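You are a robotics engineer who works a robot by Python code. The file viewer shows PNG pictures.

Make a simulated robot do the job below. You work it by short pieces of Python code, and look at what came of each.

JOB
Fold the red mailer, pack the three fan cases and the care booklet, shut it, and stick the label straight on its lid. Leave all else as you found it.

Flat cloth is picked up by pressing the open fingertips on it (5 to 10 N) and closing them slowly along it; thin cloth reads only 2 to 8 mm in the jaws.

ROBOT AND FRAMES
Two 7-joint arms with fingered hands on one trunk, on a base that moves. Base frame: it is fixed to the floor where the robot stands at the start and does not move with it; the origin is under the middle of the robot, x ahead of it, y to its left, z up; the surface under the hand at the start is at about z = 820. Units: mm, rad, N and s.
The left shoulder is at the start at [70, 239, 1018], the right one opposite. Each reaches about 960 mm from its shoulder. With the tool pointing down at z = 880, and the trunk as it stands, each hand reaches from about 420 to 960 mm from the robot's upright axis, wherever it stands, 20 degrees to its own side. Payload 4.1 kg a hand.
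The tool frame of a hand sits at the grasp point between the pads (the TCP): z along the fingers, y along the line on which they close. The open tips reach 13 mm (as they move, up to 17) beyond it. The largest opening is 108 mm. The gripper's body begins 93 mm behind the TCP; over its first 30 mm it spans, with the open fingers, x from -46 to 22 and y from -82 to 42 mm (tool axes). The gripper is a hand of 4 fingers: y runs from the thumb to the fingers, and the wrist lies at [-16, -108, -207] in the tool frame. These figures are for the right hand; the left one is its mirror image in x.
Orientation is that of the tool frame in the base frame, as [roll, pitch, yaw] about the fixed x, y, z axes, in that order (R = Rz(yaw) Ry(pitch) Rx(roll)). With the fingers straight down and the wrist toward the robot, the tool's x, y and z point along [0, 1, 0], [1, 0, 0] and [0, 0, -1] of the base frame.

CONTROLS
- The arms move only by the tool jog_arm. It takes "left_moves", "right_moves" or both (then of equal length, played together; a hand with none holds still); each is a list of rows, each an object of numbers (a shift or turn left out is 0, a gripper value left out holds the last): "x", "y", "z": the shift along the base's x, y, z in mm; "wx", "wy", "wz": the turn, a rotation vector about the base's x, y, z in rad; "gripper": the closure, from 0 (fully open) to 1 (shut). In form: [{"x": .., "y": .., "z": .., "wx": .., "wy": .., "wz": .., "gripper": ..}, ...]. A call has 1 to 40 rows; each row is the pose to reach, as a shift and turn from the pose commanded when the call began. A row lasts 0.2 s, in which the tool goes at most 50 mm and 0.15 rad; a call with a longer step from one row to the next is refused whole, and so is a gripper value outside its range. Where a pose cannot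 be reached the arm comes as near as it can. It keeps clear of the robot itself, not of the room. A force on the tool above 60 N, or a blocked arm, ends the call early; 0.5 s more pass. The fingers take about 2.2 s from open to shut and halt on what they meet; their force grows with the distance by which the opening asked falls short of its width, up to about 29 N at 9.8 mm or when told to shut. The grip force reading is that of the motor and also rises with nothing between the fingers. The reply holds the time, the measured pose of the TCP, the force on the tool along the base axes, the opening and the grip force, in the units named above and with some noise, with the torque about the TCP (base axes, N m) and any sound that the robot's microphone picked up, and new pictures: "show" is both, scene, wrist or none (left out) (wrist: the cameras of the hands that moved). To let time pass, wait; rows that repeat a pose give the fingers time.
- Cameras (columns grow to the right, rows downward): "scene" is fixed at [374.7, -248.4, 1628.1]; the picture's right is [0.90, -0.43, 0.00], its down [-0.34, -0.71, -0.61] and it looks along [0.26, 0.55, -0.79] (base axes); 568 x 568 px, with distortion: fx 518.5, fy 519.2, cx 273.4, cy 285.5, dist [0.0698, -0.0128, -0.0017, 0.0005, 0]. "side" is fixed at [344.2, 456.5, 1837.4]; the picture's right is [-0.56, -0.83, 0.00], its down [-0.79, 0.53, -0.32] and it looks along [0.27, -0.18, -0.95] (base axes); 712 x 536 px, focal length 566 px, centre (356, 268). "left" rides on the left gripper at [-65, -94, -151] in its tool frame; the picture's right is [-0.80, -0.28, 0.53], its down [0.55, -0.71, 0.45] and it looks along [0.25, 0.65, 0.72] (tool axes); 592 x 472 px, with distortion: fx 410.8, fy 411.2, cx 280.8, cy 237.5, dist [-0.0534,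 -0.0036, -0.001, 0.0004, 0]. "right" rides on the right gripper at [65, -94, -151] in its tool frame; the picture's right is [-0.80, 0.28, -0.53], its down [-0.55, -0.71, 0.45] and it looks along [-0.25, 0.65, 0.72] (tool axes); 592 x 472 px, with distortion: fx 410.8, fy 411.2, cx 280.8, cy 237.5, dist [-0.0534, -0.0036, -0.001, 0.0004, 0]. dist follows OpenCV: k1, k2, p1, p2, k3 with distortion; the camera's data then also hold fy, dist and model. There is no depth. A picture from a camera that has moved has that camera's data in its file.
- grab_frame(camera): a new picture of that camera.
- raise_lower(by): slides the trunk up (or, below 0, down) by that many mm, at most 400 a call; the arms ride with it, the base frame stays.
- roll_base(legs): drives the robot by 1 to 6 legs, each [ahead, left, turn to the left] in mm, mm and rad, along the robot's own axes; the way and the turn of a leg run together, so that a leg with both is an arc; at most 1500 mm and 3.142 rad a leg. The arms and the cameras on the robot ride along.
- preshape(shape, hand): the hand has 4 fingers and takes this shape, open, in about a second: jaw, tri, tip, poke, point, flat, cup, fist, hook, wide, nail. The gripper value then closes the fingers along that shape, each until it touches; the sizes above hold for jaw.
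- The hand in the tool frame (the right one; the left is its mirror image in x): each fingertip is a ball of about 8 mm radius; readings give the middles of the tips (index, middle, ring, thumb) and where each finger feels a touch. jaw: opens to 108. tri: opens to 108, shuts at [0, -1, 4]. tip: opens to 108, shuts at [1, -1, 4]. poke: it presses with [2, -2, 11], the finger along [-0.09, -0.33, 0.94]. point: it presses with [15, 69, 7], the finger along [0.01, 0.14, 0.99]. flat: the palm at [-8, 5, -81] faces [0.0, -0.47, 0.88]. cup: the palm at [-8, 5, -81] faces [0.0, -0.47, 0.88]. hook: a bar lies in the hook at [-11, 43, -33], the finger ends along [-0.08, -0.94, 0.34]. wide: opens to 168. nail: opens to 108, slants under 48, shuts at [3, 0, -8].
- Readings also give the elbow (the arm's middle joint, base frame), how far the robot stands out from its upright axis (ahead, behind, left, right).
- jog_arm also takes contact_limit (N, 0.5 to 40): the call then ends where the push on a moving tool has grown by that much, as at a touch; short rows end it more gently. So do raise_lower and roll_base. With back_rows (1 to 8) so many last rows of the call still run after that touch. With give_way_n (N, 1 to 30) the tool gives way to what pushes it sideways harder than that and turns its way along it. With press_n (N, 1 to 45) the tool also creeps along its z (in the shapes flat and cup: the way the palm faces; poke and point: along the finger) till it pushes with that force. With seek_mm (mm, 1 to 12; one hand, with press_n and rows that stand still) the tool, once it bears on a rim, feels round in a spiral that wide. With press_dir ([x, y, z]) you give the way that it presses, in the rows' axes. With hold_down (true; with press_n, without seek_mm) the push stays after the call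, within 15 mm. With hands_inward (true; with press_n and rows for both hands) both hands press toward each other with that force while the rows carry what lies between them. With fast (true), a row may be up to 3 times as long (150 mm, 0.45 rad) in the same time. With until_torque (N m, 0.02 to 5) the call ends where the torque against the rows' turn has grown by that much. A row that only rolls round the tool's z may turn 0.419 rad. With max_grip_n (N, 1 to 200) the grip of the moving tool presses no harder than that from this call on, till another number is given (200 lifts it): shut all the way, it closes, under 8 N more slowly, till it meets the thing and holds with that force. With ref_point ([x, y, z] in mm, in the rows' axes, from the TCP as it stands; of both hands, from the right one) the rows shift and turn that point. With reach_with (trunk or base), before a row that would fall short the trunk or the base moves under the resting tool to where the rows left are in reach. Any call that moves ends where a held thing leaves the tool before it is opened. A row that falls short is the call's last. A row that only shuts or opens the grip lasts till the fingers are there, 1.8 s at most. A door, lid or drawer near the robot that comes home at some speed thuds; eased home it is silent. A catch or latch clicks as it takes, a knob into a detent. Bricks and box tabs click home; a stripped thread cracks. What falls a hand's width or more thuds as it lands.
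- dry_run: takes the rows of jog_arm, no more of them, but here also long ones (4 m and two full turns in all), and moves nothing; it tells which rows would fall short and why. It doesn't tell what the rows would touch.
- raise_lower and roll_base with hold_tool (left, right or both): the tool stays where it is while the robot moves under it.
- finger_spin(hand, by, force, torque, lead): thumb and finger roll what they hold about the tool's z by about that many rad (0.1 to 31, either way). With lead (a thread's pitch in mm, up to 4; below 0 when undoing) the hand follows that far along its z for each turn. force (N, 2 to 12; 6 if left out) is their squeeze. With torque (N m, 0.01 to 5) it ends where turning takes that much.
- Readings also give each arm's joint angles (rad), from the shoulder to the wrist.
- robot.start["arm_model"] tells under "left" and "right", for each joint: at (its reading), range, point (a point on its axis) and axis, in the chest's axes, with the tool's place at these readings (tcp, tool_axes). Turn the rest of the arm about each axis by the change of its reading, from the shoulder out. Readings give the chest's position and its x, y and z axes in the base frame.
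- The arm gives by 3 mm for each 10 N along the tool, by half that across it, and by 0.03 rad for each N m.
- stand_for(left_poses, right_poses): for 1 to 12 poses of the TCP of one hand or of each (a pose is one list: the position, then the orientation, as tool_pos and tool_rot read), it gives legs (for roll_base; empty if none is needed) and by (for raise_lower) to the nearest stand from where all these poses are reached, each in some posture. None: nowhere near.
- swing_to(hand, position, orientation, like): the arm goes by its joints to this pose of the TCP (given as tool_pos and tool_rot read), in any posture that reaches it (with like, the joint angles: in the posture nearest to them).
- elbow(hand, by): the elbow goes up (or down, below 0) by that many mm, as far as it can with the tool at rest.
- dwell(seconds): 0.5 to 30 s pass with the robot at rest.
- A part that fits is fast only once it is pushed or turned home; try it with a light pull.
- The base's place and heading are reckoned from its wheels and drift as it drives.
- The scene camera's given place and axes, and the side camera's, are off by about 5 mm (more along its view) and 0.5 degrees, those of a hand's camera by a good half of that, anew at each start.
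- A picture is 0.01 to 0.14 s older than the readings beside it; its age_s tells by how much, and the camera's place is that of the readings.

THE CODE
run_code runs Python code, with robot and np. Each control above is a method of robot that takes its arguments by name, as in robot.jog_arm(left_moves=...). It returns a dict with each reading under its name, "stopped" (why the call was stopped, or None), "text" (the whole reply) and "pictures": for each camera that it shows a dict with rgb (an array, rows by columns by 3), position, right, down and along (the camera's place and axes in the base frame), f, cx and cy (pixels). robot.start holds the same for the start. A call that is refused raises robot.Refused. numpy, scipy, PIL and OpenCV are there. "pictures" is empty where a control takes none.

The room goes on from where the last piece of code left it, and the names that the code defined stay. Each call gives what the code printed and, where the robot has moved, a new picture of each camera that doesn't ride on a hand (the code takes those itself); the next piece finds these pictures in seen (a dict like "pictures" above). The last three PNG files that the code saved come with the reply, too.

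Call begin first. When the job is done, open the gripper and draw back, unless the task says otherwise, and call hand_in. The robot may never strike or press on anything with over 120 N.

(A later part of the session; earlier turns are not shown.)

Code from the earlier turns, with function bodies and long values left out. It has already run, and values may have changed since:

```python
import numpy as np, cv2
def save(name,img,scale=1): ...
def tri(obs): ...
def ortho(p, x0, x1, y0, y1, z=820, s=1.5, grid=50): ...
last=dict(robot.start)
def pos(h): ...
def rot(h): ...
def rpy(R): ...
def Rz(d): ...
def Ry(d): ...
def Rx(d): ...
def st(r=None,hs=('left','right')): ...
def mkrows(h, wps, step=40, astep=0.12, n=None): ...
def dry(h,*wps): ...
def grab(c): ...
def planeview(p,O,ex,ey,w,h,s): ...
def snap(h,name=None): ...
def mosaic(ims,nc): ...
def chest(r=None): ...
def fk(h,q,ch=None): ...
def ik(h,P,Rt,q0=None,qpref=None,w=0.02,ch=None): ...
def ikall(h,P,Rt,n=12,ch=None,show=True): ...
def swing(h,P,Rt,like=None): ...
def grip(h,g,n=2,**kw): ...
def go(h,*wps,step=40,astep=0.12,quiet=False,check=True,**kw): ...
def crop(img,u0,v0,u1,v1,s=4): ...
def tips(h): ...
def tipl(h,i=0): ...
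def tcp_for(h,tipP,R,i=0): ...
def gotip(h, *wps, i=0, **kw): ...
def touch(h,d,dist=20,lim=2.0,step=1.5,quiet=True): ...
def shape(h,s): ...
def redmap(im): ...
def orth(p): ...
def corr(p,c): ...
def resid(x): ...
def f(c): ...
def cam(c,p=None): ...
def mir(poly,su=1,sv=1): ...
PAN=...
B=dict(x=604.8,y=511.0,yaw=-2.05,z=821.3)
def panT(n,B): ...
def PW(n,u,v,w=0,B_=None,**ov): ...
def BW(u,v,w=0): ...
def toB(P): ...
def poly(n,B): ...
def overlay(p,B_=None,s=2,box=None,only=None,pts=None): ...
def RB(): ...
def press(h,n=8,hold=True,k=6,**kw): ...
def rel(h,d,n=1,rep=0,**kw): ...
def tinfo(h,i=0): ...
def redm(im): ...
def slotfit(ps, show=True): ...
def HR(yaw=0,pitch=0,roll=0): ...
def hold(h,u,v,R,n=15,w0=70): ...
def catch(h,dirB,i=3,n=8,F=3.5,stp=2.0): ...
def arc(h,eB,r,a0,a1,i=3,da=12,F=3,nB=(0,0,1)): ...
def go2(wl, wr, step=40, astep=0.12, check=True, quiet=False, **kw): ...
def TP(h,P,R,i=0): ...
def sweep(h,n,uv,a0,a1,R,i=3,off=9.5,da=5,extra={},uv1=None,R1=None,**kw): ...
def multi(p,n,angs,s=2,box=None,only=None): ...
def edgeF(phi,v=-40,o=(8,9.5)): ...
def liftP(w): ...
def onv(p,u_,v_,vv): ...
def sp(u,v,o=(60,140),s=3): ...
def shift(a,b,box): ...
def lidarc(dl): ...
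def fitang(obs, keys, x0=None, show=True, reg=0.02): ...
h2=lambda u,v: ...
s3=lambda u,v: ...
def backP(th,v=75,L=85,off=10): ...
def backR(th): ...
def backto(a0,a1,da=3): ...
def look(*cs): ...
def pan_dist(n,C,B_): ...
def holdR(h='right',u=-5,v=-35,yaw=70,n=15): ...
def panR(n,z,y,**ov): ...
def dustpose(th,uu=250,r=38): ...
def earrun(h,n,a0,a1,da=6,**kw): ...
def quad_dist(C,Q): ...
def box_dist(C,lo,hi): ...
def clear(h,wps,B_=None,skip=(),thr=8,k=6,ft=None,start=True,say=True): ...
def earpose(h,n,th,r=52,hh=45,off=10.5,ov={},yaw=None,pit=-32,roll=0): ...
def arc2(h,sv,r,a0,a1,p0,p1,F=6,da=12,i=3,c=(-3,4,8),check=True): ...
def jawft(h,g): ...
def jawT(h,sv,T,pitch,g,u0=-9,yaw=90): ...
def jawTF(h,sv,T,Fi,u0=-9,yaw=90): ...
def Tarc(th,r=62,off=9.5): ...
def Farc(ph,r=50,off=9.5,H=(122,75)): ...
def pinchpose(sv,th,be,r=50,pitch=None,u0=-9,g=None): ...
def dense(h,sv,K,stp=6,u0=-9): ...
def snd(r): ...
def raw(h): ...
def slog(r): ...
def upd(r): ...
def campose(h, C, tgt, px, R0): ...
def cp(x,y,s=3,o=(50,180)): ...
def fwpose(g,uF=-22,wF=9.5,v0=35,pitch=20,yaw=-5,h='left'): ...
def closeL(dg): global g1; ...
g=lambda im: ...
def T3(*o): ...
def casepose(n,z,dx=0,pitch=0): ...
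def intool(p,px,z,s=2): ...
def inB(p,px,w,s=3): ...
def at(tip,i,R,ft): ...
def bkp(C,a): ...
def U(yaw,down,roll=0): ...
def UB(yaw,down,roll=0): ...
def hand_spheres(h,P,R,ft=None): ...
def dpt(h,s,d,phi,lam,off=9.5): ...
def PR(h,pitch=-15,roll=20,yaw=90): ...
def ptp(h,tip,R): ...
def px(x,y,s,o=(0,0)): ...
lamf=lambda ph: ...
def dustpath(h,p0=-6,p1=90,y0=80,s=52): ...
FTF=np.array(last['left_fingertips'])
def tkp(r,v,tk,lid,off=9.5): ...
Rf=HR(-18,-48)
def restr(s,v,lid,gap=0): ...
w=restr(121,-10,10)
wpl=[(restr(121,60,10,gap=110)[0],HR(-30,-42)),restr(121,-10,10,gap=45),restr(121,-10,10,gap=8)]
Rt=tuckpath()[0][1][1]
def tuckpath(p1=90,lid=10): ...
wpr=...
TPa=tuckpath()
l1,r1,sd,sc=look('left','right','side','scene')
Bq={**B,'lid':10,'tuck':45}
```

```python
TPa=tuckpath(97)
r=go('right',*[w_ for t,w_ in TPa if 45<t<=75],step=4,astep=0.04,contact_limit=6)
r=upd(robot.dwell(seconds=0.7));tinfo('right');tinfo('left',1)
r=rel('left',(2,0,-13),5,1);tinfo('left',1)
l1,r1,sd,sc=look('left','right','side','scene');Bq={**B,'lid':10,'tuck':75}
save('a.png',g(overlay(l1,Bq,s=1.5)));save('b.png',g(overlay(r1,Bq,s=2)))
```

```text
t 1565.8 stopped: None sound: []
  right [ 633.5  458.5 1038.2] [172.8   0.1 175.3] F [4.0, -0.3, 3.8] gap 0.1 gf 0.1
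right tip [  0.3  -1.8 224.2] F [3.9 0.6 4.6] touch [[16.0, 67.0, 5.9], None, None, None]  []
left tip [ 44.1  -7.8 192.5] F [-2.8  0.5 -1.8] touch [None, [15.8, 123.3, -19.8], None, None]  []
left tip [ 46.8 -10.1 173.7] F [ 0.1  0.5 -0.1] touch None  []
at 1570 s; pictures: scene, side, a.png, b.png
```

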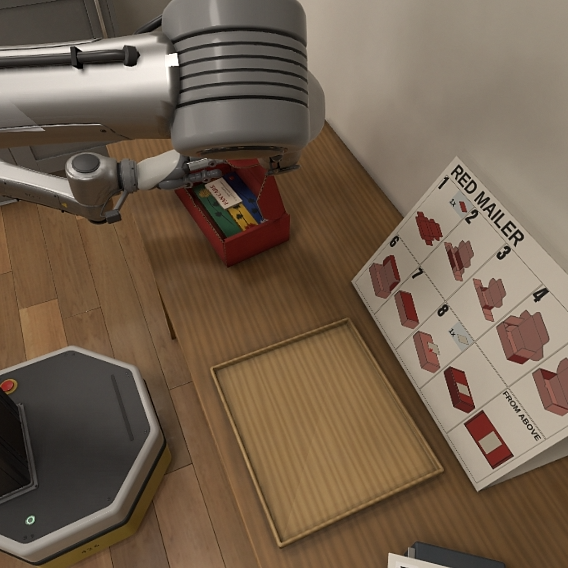

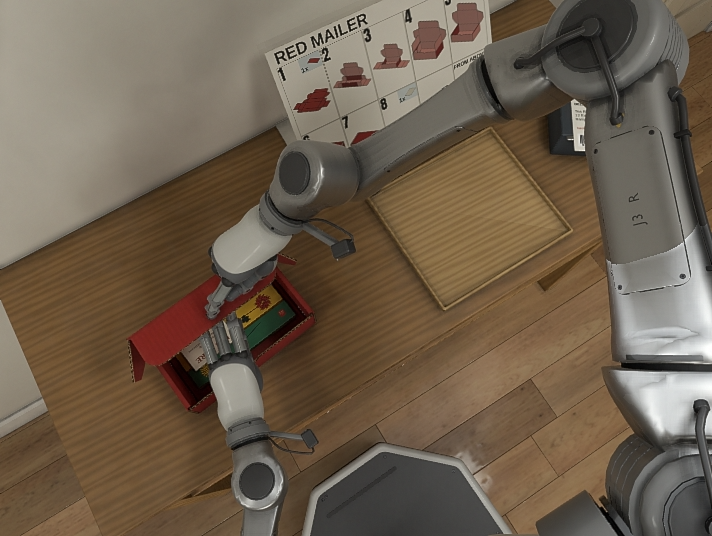

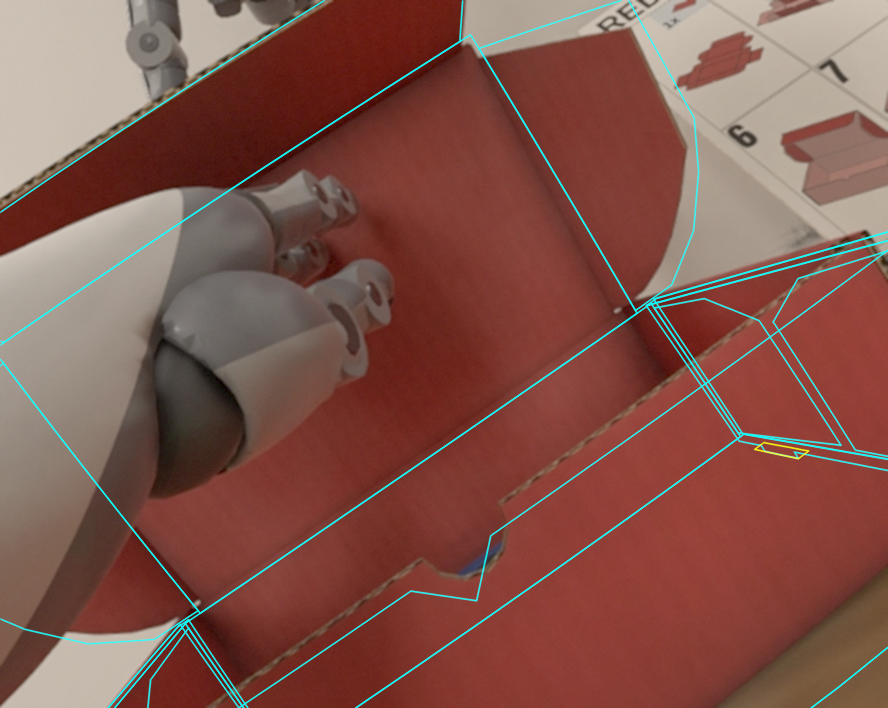

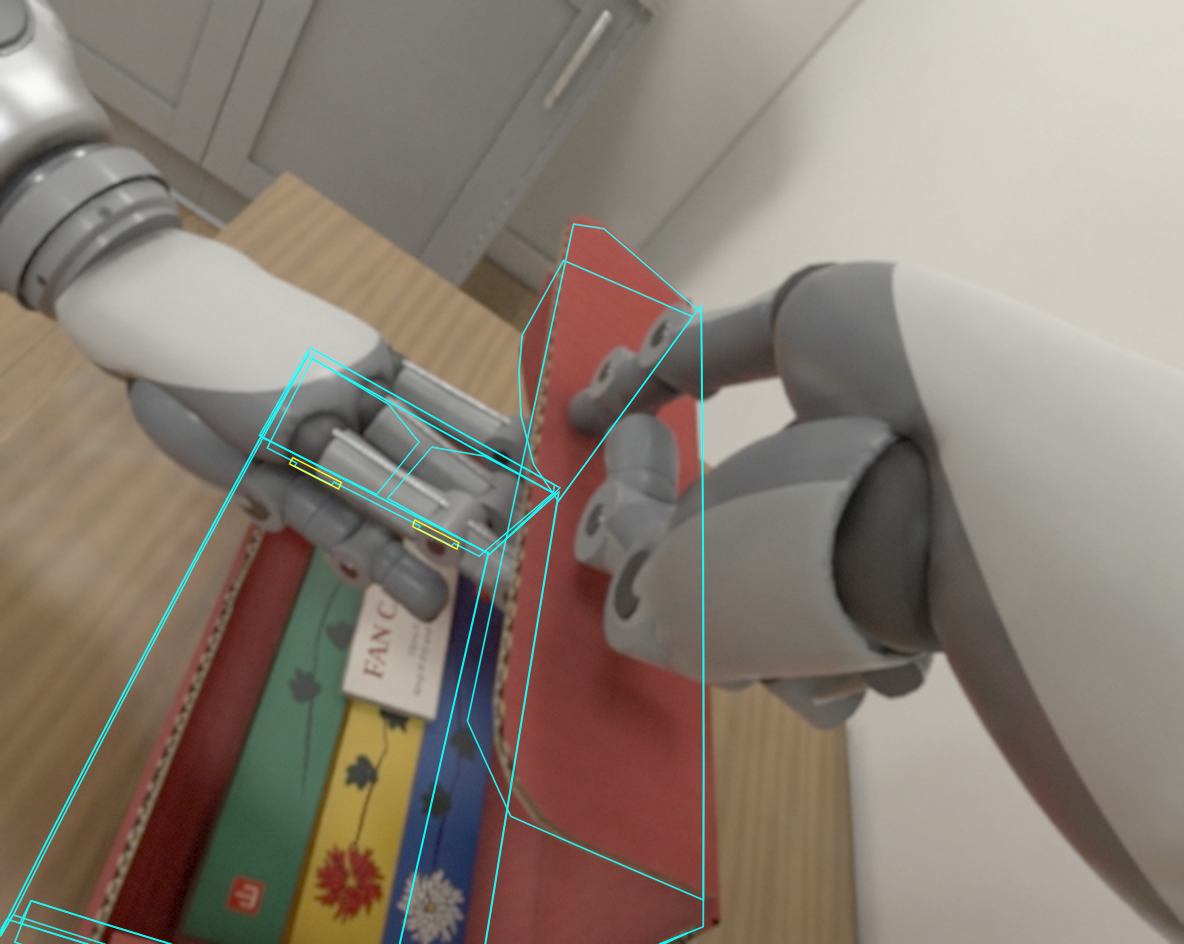

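```python
import inspect
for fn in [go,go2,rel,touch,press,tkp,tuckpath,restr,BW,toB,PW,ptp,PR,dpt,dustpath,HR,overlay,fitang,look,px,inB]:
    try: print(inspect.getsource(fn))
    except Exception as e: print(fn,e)
print(B)
```

```text
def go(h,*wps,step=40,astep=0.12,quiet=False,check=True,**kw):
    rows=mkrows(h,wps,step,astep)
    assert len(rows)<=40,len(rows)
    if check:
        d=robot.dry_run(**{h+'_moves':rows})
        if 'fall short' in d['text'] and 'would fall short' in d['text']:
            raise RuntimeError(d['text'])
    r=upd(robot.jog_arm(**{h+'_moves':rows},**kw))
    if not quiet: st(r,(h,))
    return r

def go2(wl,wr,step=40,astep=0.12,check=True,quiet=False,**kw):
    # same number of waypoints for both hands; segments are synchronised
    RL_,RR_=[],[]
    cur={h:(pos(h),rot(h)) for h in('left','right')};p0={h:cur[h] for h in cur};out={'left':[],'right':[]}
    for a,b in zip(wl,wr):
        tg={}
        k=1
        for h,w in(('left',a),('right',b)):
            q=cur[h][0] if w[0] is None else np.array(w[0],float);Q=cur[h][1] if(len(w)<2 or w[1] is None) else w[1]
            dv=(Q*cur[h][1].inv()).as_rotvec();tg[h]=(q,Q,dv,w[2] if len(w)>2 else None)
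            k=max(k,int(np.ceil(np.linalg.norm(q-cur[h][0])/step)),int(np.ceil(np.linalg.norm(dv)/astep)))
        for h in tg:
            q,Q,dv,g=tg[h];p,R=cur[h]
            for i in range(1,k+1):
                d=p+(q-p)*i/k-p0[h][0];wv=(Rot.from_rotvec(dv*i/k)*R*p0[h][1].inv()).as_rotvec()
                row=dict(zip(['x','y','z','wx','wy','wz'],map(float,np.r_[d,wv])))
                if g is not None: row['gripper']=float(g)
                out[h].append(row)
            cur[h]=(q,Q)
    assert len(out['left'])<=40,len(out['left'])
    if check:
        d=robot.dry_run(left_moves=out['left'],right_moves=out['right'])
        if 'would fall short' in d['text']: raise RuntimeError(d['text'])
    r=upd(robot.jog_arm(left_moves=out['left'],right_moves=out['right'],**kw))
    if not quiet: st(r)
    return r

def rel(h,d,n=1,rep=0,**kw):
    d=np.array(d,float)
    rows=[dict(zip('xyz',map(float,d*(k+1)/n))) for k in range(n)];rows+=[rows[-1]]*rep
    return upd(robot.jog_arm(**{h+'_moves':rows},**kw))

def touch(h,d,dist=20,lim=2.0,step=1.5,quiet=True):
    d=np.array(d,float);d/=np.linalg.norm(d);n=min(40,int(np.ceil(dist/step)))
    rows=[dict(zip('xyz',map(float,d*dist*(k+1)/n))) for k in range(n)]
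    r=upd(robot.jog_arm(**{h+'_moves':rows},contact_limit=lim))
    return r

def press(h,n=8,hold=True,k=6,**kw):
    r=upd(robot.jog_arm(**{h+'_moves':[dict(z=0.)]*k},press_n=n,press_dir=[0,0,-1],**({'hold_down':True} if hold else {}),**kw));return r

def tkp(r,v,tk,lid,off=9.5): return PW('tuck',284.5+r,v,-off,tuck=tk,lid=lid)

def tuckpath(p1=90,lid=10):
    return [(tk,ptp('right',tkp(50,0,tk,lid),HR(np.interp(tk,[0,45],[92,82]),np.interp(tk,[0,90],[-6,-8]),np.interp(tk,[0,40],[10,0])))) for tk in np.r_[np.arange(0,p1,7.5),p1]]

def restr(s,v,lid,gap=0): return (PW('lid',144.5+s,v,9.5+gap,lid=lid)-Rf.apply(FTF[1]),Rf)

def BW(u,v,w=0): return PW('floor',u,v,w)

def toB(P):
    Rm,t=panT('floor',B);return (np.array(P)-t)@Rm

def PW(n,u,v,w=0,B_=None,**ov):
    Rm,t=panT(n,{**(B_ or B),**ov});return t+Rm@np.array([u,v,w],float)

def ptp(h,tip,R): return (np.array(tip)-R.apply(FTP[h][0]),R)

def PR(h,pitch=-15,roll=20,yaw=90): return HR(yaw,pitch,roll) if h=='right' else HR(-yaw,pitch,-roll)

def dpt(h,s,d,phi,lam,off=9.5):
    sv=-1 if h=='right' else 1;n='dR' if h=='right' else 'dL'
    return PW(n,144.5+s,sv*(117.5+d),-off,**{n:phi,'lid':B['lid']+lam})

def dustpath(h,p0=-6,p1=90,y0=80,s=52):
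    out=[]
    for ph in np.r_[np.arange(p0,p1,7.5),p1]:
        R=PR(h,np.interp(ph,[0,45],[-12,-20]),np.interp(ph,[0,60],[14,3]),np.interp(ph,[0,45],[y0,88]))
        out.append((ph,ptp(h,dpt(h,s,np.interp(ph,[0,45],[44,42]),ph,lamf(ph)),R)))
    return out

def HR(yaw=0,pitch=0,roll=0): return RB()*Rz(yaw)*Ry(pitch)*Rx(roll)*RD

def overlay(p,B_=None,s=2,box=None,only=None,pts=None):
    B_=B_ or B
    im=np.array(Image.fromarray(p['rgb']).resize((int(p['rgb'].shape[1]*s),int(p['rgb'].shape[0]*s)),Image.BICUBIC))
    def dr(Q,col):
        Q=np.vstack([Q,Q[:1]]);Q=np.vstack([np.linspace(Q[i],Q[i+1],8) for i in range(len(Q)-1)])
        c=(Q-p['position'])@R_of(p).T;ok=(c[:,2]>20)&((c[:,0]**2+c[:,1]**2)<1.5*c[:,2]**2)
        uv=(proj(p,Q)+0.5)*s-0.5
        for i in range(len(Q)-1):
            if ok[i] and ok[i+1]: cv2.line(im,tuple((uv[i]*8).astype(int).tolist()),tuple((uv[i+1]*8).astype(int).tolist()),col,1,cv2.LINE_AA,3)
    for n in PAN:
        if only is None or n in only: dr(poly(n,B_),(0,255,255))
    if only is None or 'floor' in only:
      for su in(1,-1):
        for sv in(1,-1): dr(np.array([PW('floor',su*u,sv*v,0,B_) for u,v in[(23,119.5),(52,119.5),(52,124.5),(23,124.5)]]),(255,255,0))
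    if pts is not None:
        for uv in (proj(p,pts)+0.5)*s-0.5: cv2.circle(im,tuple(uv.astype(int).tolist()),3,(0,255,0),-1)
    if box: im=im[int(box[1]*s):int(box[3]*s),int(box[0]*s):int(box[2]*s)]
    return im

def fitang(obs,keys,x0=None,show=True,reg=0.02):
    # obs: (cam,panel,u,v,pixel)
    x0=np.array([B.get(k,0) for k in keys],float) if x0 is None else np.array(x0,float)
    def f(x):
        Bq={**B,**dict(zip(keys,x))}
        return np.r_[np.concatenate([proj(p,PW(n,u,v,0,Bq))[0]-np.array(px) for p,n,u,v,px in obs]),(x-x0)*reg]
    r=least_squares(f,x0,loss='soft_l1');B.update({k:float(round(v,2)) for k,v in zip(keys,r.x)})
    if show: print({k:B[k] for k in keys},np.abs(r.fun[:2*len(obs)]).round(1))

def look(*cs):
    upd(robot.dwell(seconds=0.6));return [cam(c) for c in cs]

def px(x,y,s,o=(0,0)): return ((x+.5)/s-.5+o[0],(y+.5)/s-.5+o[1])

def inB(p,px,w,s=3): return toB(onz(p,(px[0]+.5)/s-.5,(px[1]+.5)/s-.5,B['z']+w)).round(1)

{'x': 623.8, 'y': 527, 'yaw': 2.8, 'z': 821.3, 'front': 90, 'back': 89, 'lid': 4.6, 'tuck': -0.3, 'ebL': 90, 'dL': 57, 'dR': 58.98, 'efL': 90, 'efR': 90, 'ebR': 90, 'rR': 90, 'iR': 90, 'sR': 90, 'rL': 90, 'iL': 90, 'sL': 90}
at 1570 s; pictures: none, as the robot has not moved
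```

```python
S,D,L,Rr=look('scene','side','left','right')
st(last)
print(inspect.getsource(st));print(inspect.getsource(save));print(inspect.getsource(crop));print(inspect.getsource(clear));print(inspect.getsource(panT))
print(PAN)
save('a.png',overlay(D,s=3,box=(150,150,420,420)),1)
save('b.png',overlay(S,s=3,box=(50,20,330,300)),1)
save('c.png',mosaic([L['rgb'],Rr['rgb']]) if True else None,1)
```

```text
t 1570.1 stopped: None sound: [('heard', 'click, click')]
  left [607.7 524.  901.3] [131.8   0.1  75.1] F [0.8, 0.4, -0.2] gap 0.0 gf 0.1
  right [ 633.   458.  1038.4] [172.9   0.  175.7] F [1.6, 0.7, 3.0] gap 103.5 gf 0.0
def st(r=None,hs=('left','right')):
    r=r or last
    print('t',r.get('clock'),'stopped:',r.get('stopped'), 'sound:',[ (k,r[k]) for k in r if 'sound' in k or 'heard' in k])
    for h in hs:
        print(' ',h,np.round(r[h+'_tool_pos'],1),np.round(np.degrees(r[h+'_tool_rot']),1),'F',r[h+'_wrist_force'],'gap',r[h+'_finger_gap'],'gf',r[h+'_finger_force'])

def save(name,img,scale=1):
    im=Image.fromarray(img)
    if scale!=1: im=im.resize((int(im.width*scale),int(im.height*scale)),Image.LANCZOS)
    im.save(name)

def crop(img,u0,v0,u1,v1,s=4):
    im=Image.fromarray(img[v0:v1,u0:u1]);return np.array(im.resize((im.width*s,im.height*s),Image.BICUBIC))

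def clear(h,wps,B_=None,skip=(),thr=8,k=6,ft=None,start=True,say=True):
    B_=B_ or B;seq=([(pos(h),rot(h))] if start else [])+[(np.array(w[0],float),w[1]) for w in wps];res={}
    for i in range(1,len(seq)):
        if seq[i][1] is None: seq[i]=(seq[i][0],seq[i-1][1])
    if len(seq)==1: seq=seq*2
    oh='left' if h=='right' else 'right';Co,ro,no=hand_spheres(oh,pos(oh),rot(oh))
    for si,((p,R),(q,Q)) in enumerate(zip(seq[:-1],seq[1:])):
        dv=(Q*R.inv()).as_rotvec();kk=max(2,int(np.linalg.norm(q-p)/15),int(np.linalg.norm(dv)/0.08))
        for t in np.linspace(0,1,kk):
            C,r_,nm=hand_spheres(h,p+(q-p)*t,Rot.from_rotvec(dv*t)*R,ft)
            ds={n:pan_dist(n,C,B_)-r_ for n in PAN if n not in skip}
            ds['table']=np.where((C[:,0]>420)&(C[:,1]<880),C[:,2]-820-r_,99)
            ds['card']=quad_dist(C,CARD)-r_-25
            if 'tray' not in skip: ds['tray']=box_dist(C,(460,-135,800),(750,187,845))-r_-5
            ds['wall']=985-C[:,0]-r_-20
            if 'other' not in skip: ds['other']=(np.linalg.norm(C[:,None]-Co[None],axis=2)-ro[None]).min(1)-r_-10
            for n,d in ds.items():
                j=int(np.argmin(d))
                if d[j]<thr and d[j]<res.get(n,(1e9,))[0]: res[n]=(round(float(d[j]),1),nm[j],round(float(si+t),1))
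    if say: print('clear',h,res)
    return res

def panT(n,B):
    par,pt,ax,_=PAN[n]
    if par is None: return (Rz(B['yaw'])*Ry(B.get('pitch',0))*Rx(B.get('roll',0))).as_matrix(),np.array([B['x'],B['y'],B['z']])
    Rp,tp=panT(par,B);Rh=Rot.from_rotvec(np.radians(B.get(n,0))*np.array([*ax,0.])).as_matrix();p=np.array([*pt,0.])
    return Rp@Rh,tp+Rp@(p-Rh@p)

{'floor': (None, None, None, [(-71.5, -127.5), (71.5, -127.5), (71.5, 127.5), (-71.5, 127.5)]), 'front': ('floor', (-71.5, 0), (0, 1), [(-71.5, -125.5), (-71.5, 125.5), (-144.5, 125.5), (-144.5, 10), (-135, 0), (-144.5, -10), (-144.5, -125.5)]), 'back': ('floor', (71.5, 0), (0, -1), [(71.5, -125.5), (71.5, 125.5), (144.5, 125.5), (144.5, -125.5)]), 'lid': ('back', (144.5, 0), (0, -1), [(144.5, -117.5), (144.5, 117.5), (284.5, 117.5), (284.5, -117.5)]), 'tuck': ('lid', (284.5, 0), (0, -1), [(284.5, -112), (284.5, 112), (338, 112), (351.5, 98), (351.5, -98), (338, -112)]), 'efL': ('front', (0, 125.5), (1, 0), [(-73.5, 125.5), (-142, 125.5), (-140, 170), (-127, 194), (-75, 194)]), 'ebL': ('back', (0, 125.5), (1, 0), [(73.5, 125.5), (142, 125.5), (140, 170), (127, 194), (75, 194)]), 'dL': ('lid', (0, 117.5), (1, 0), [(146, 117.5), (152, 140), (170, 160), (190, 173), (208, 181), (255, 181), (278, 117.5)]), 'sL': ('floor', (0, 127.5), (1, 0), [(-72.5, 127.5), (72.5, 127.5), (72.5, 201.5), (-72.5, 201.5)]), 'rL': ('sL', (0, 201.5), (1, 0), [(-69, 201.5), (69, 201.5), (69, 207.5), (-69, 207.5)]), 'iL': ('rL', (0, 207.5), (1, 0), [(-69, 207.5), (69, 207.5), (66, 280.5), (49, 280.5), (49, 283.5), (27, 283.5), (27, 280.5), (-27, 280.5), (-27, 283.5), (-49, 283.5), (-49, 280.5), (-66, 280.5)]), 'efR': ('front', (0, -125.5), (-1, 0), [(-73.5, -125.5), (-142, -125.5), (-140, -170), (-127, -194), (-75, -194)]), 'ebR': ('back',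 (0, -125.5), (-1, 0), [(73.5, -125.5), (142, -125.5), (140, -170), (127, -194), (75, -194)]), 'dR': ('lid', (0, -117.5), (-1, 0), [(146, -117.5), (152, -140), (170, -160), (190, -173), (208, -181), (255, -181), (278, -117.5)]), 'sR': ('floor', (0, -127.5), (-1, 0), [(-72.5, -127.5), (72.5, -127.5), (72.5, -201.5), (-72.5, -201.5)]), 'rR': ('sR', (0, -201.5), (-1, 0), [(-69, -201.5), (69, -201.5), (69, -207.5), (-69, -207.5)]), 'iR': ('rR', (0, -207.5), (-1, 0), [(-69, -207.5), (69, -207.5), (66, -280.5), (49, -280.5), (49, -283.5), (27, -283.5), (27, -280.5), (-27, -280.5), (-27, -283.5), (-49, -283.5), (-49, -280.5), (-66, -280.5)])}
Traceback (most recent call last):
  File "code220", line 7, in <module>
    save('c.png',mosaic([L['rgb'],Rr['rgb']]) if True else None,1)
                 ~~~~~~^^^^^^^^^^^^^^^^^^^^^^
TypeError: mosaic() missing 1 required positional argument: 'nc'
at 1570 s; pictures: scene, side, a.png, b.png
```

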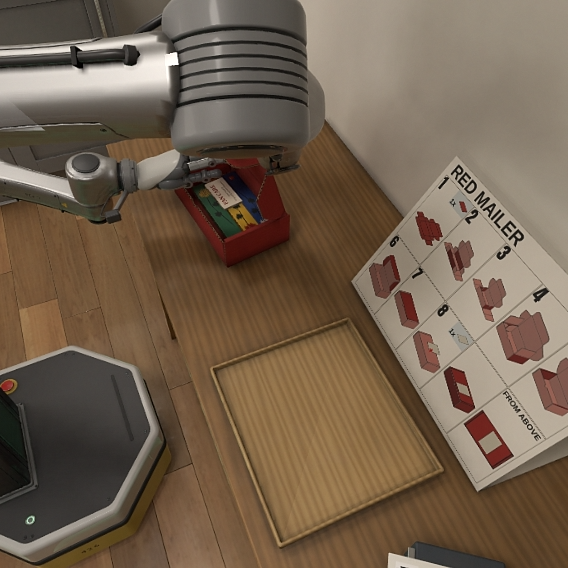

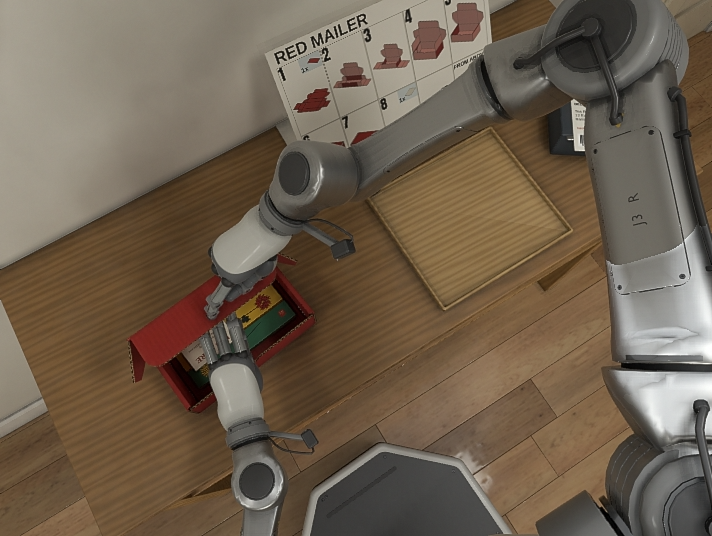

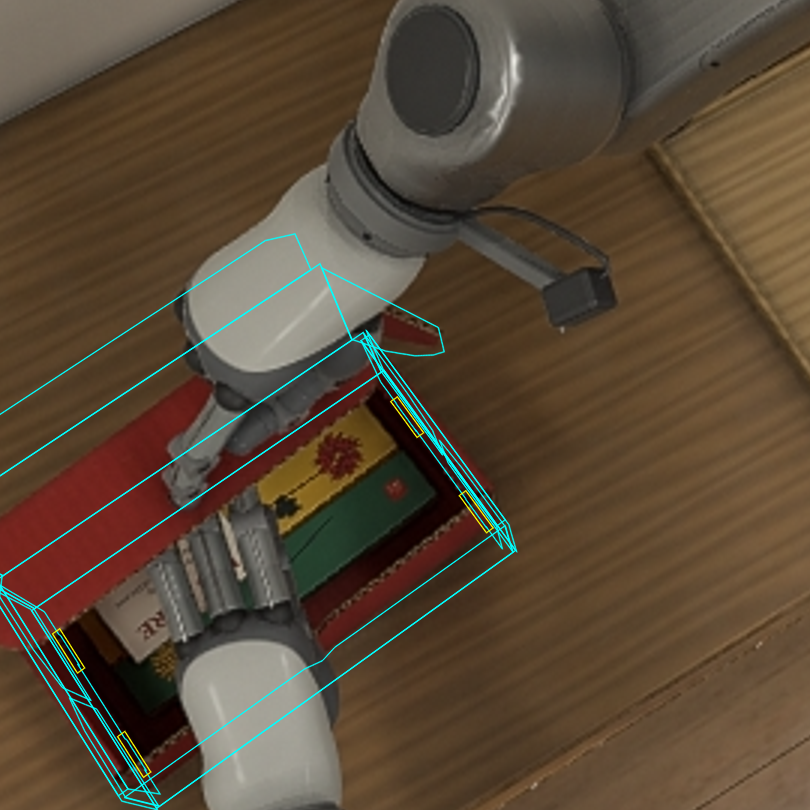

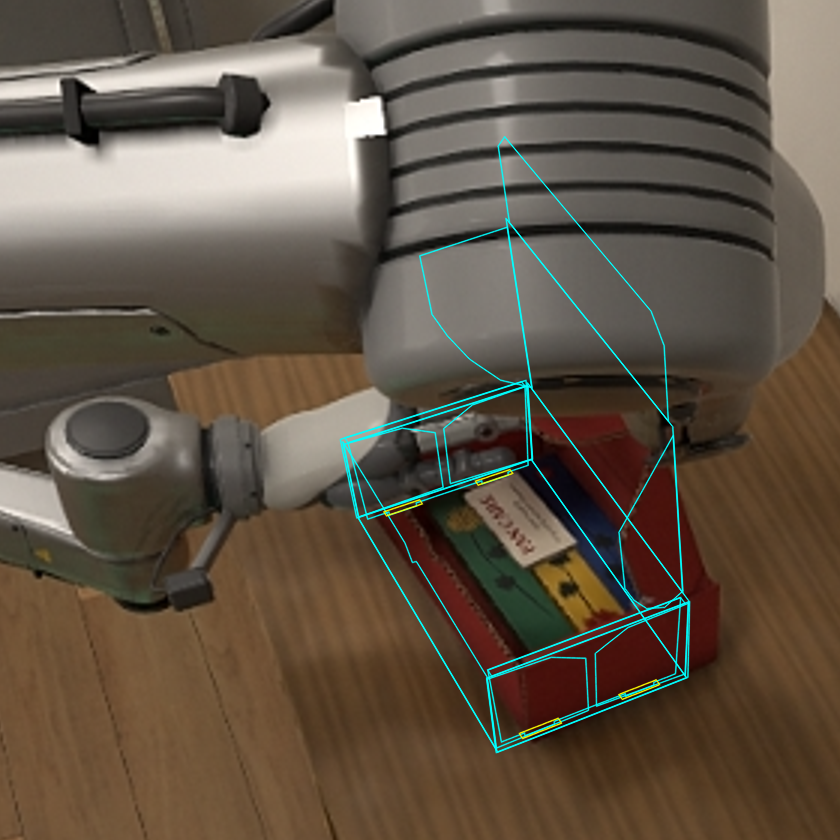

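```python
save('a.png',crop(D['rgb'],110,230,340,430,4),1)
save('b.png',crop(S['rgb'],160,130,310,280,6),1)
save('c.png',np.hstack([L['rgb'],Rr['rgb']]),1.5)
```

```text
at 1570 s; pictures: a.png, b.png, c.png
```

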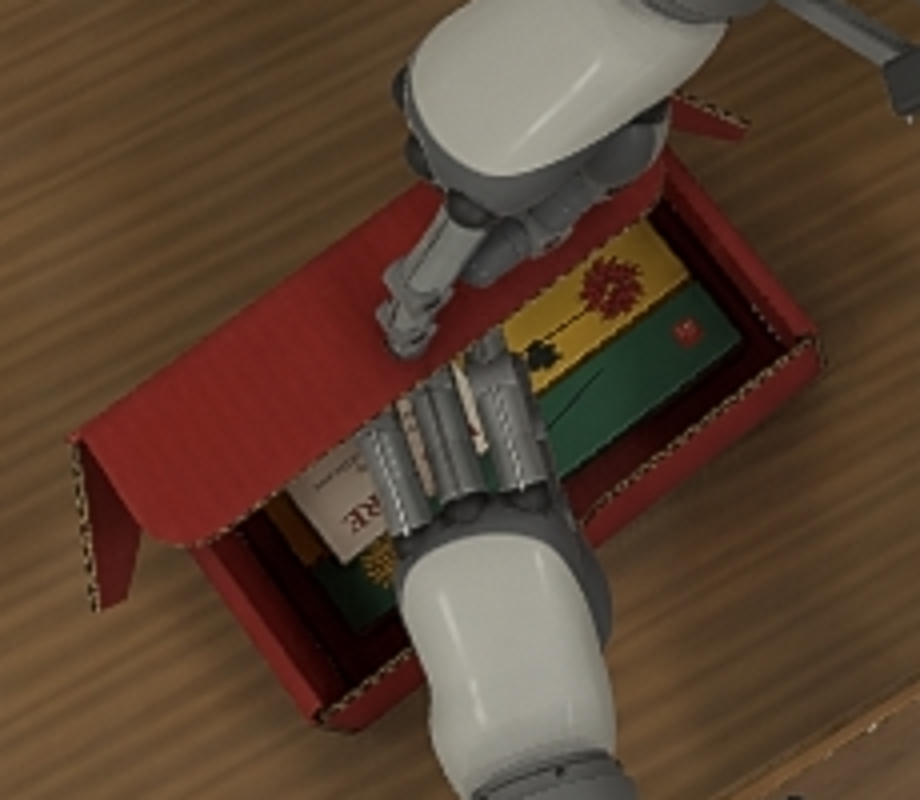

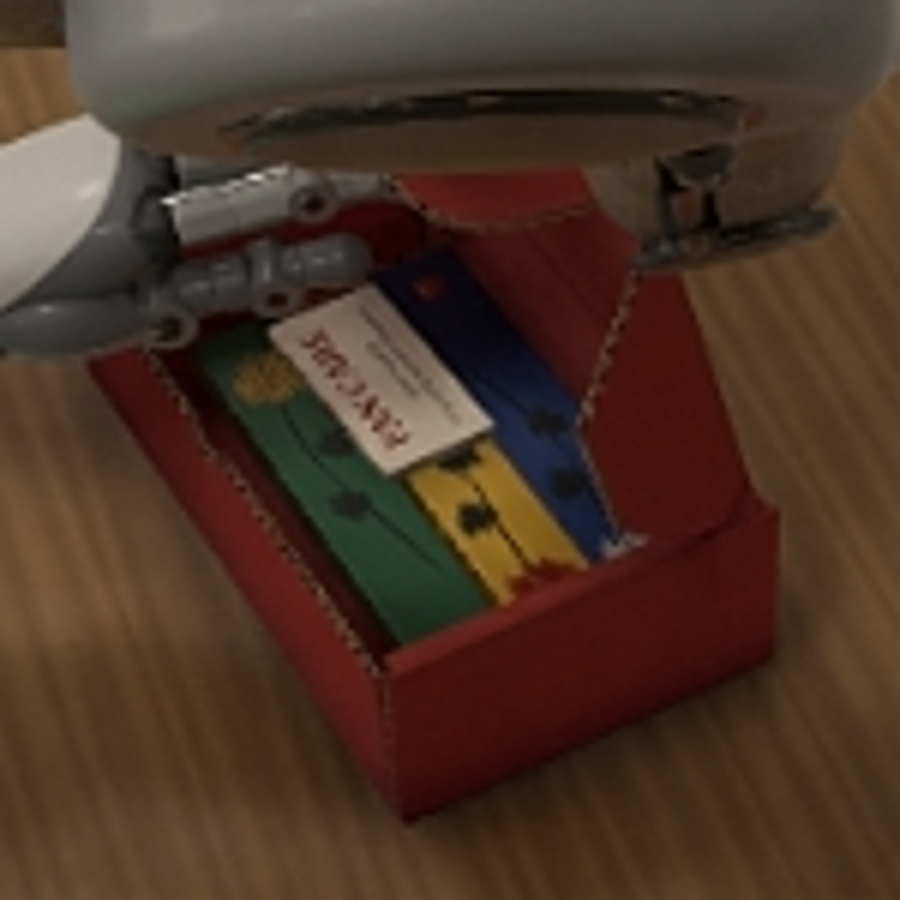

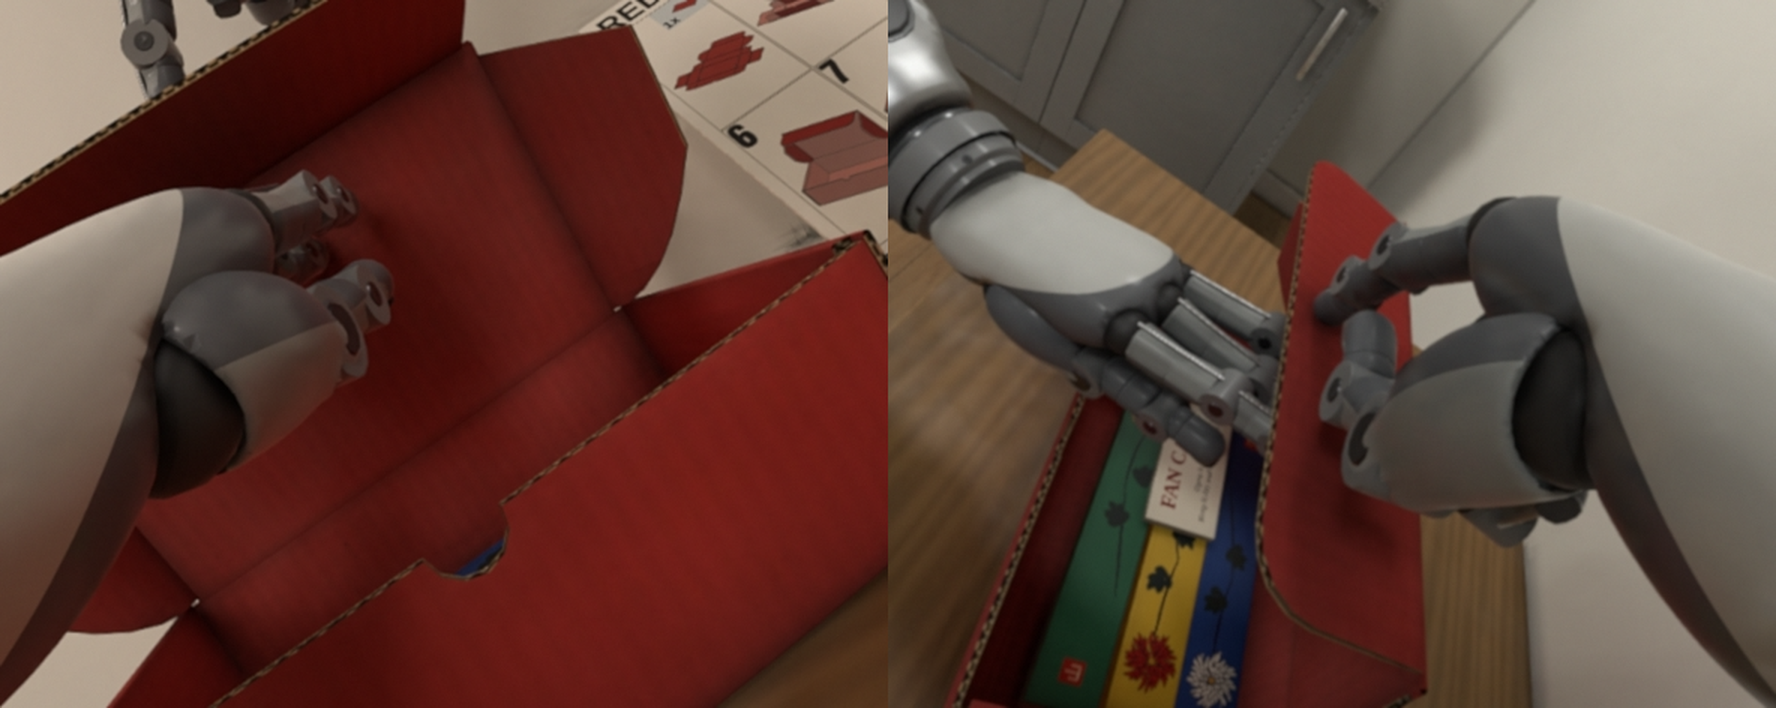

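```python
o1=(110,230);o2=(160,130)
obs=[(D,'front',-144.5,125.5,px(320,720,4,o1)),(D,'front',-144.5,-125.5,px(815,335,4,o1)),(D,'lid',284.5,117.5,px(80,435,4,o1)),
(D,'dL',255,181,px(98,610,4,o1)),(D,'dR',255,-181,px(748,125,4,o1)),(D,'tuck',351.5,98,px(190,545,4,o1)),
(S,'floor',-72.5,-127.5,px(405,822,6,o2)),(S,'floor',72.5,-127.5,px(775,655,6,o2)),(S,'sR',-72.5,-201.5,px(390,675,6,o2)),(S,'sR',72.5,-201.5,px(778,508,6,o2)),
(L,'lid',284.5,-117.5,px(470,43,1.5)),(L,'dR',255,-181,px(632,28,1.5)),(L,'dR',208,-181,px(686,147,1.5)),(L,'lid',144.5,-117.5,px(618,308,1.5)),(L,'lid',144.5,117.5,px(195,603,1.5)),(L,'front',-144.5,-125.5,px(866,233,1.5)),
(Rr,'lid',284.5,-117.5,px(1425-888,692,1.5)),(Rr,'tuck',351.5,-98,px(1262-888,565,1.5))]
B['tuck']=65;B['lid']=17
fitang(obs,['x','y','yaw','back','lid','tuck','dL','dR','front'])
save('a.png',overlay(D,s=4,box=(110,230,340,430)),1)
save('b.png',overlay(S,s=6,box=(160,130,310,280)),1)
save('c.png',np.hstack([overlay(L,s=1.5),overlay(Rr,s=1.5)]),1)
print(toB(tips('right')[0]),toB(tips('left')))
```

```text
{'x': 641.18, 'y': 526.07, 'yaw': 5.96, 'back': 93.08, 'lid': 11.13, 'tuck': 64.89, 'dL': 55.63, 'dR': 59.57, 'front': 86.6} [2.7 0.2 0.5 0.2 1.5 0.7 0.  0.1 0.2 0.7 4.7 1.7 0.2 1.3 0.3 1.7 0.2 1.  0.3 0.9 1.2 2.8 0.9 1.1 0.1 0.7 0.4 7.4 3.8 4.9 0.1 2.8 0.1 6.5 0.3 4.6]
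[-18.4415418    2.45565553 225.90452514] [[  8.96266503 -28.35134995 174.7137169 ]
 [ 29.39012952  -9.5970821  170.41765686]
 [ 25.96225582  16.96614617 175.14783508]
 [-26.97153448 -16.20489454 139.12373338]]
at 1570 s; pictures: a.png, b.png, c.png
```

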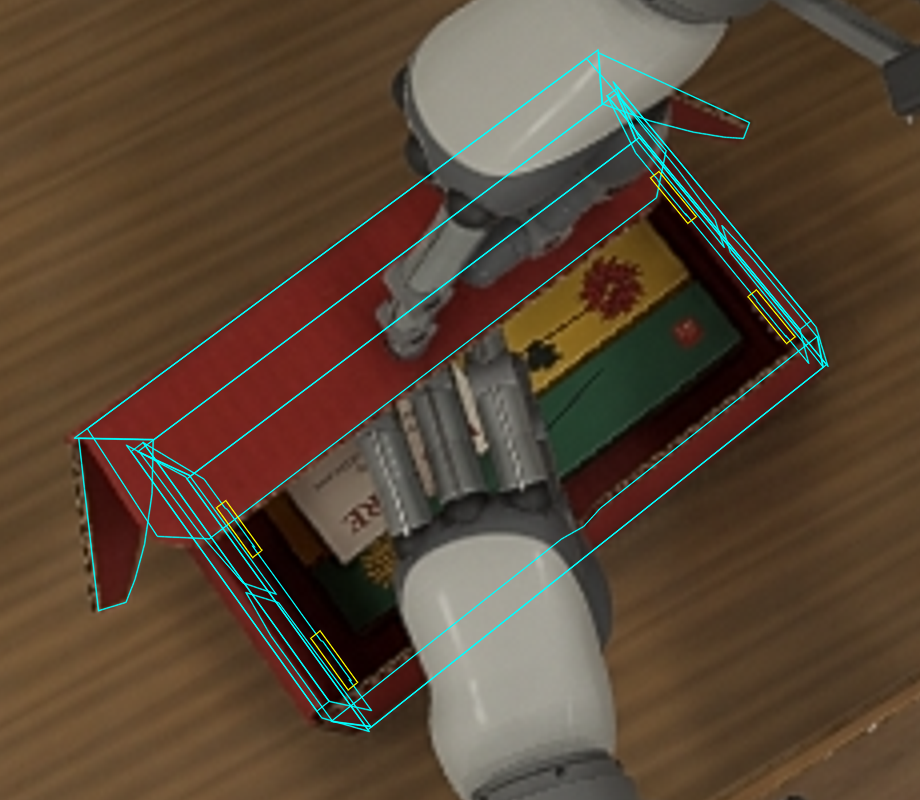

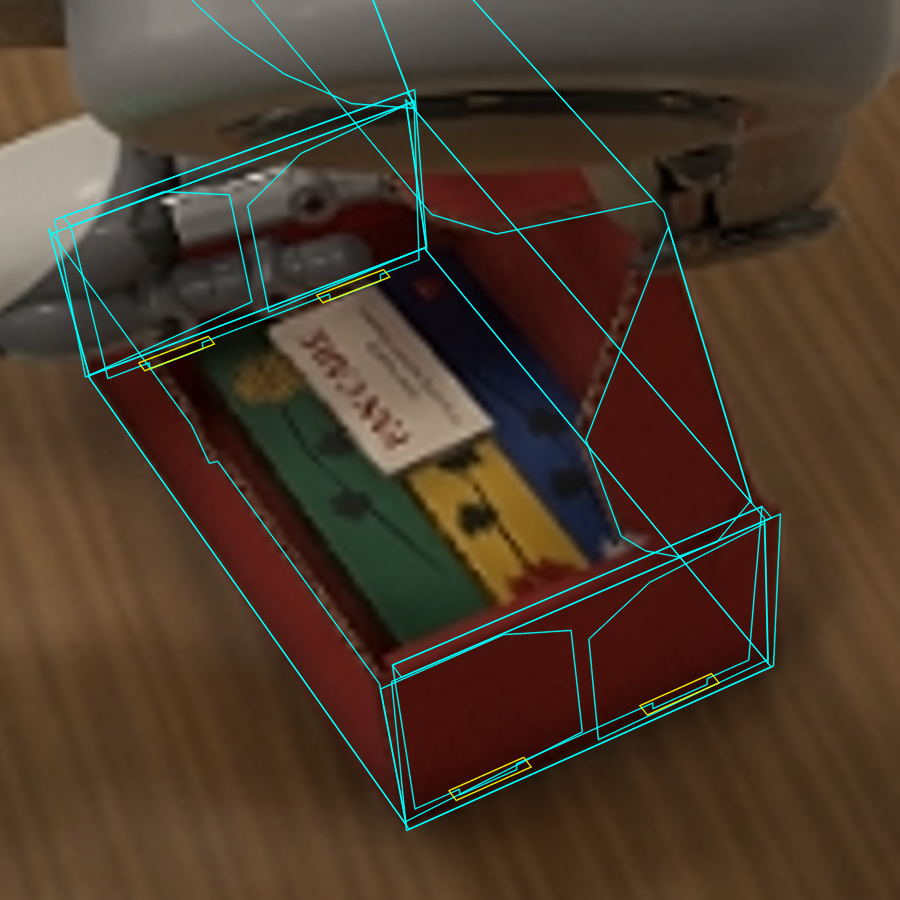

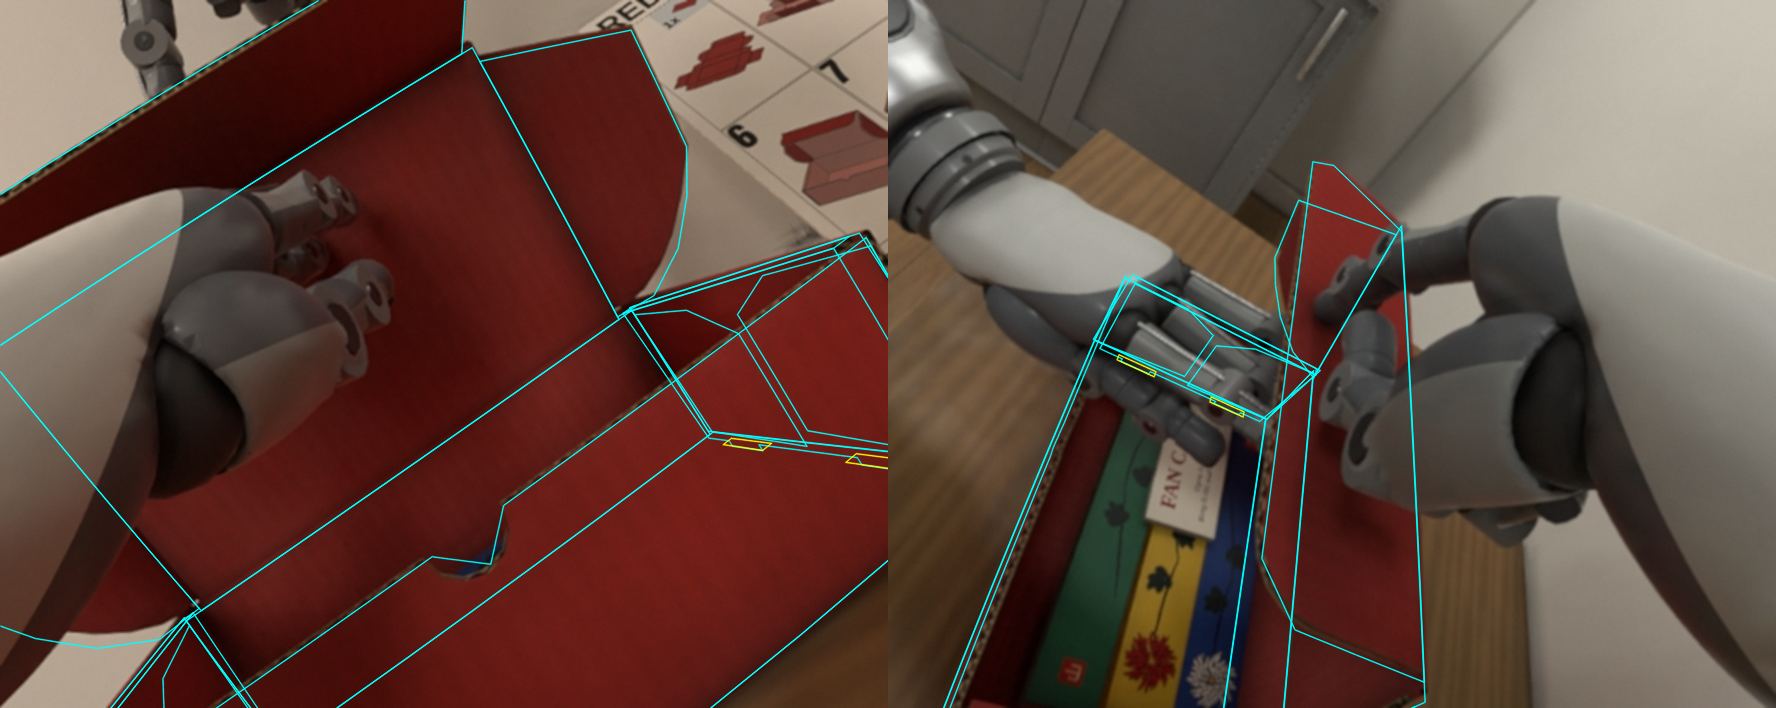

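```python
C,r_,nm=hand_spheres('left',pos('left'),rot('left'),FTF)
Cb=toB(C)
for c,r,n in zip(Cb,r_,nm):
    if c[0]>-90: print(n,c.round(0),r)
for tk in (65,75,85,95,100):
    print(tk,toB(tkp(50,0,tk,B['lid'])).round(1),toB(PW('tuck',351.5,0,0,tuck=tk)).round(1))
print(toB(PW('lid',284.5,0,0)), toB(restr(85,-10,B['lid'])[0]+Rf.apply(FTF[1])))
print(last['left_touch'],last['right_touch'])
```

```text
palm [-65.  41. 156.] 23.0
palm [-74.  17. 156.] 23.0
f0 [-70.   6. 160.] 10.0
f0 [-56.  -0. 170.] 10.0
f0 [-43.  -6. 179.] 10.0
f0 [-29. -12. 189.] 10.0
f0 [-16. -17. 184.] 9.0
f0 [ -4. -23. 179.] 9.0
tip0 [  9. -28. 175.] 8.0
f1 [-63.  24. 160.] 10.0
f1 [-48.  18. 166.] 10.0
f1 [-32.  12. 172.] 10.0
f1 [-16.   6. 178.] 10.0
f1 [ -2.   1. 178.] 9.0
f1 [ 12.  -4. 179.] 9.0
tip1 [ 27.  -9. 179.] 8.0
f2 [-57.  40. 160.] 10.0
f2 [-42.  36. 170.] 10.0
f2 [-28.  32. 179.] 10.0
f2 [-14.  28. 188.] 10.0
f2 [  0.  24. 184.] 9.0
f2 [ 14.  20. 180.] 9.0
tip2 [ 28.  16. 176.] 8.0
th [-77.   8. 126.] 12.0
th [-60.  -0. 130.] 10.0
th [-44.  -8. 135.] 10.0
tip3 [-27. -16. 139.] 8.0
65 [-14.1   0.  227.3] [-32.6   0.  221.2]
75 [-16.7   0.  218.8] [-33.8   0.  209.5]
85 [-17.7   0.  210. ] [-32.9   0.  197.9]
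95 [-17.1   0.  201.1] [-30.1   0.  186.6]
100 [-16.3  -0.  196.8] [-27.9   0.  181.1]
[ 33.21096989   0.         208.61090345] [ 37.50285797 -10.         152.96173726]
None [[17.3, 68.5, 4.6], None, None, None]
at 1570 s; pictures: none, as the robot has not moved
```

```python
t1=toB(tips('left')[1]);print(t1)
tg=PW('lid',144.5+78,-9,9.5+1.0)
print(toB(tg))
P=pos('left')+(tg-tips('left')[1])
clear('left',[(P,rot('left'))],ft=FTF,skip=('other',))
print(toB(campose('left',P,rot('left'))['position']) if True else '')
```

```text
[ 29.39012952  -9.5970821  170.41765686]
[ 38.25179152  -9.         145.93044304]
clear left {'lid': (1.2, 'tip1', 1.0)}
Traceback (most recent call last):
  File "code224", line 6, in <module>
    print(toB(campose('left',P,rot('left'))['position']) if True else '')
              ~~~~~~~^^^^^^^^^^^^^^^^^^^^^^
TypeError: campose() missing 2 required positional arguments: 'px' and 'R0'
at 1570 s; pictures: none, as the robot has not moved
```

```python
P1=pos('left')+np.array([0,0,-24.])+RB().apply([2,0,0])
r=go('left',(P1,rot('left')),step=8,contact_limit=3)
print(last['left_touch'])
if not r['stopped']:
    r=go('left',(P-RB().apply([1,0,0]),rot('left')),step=2,contact_limit=1.5)
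print(last['left_touch'],toB(tips('left')[1]))
Rr_=rot('right')
W=[ptp('right',tkp(50,2,tk,B['lid']),Rr_) for tk in (72,79,86)]
print([ (w[0]-pos('right')).round(1) for w in W])
r=go('right',*W,step=3,contact_limit=12)
print(last['left_touch'],last['right_touch'])
L,Rr=look('left','right');st()
save('c.png',np.hstack([overlay(L,{**B,'tuck':86},s=1.5,only=('tuck','lid','front','dR','dL')),overlay(Rr,{**B,'tuck':86},s=1.5,only=('tuck','lid','front','dR','dL'))]),1)
```

```text
t 1571.6 stopped: None sound: []
  left [610.6 525.8 876.2] [131.8   0.1  75.1] F [0.0, -0.3, -0.2] gap 0.0 gf 0.1
None
t 1572.7 stopped: None sound: []
  left [616.4 524.8 877.7] [131.8   0.1  75.1] F [1.0, 0.1, 0.1] gap 0.0 gf 0.1
None [ 36.77069709  -8.96972376 151.40703697]
[array([ 2.7, -1.1, -4.1]), array([  1.5,  -1.2, -10.2]), array([  1.1,  -1.3, -16.4])]
t 1574.8 stopped: None sound: []
  right [ 635.7  456.9 1023. ] [172.7   0.  175.6] F [2.5, -0.6, 4.4] gap 0.0 gf 0.0
None [[15.0, 68.1, 5.2], None, None, None]
t 1575.4 stopped: None sound: [('heard', 'click, click')]
  left [616.2 525.  877.7] [131.8   0.1  75.1] F [-0.3, -0.3, -0.3] gap 0.0 gf 0.0
  right [ 635.5  457.2 1022.8] [172.7   0.  175.6] F [1.7, 0.2, 3.7] gap 0.0 gf 0.1
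at 1575 s; pictures: scene, side, c.png
```

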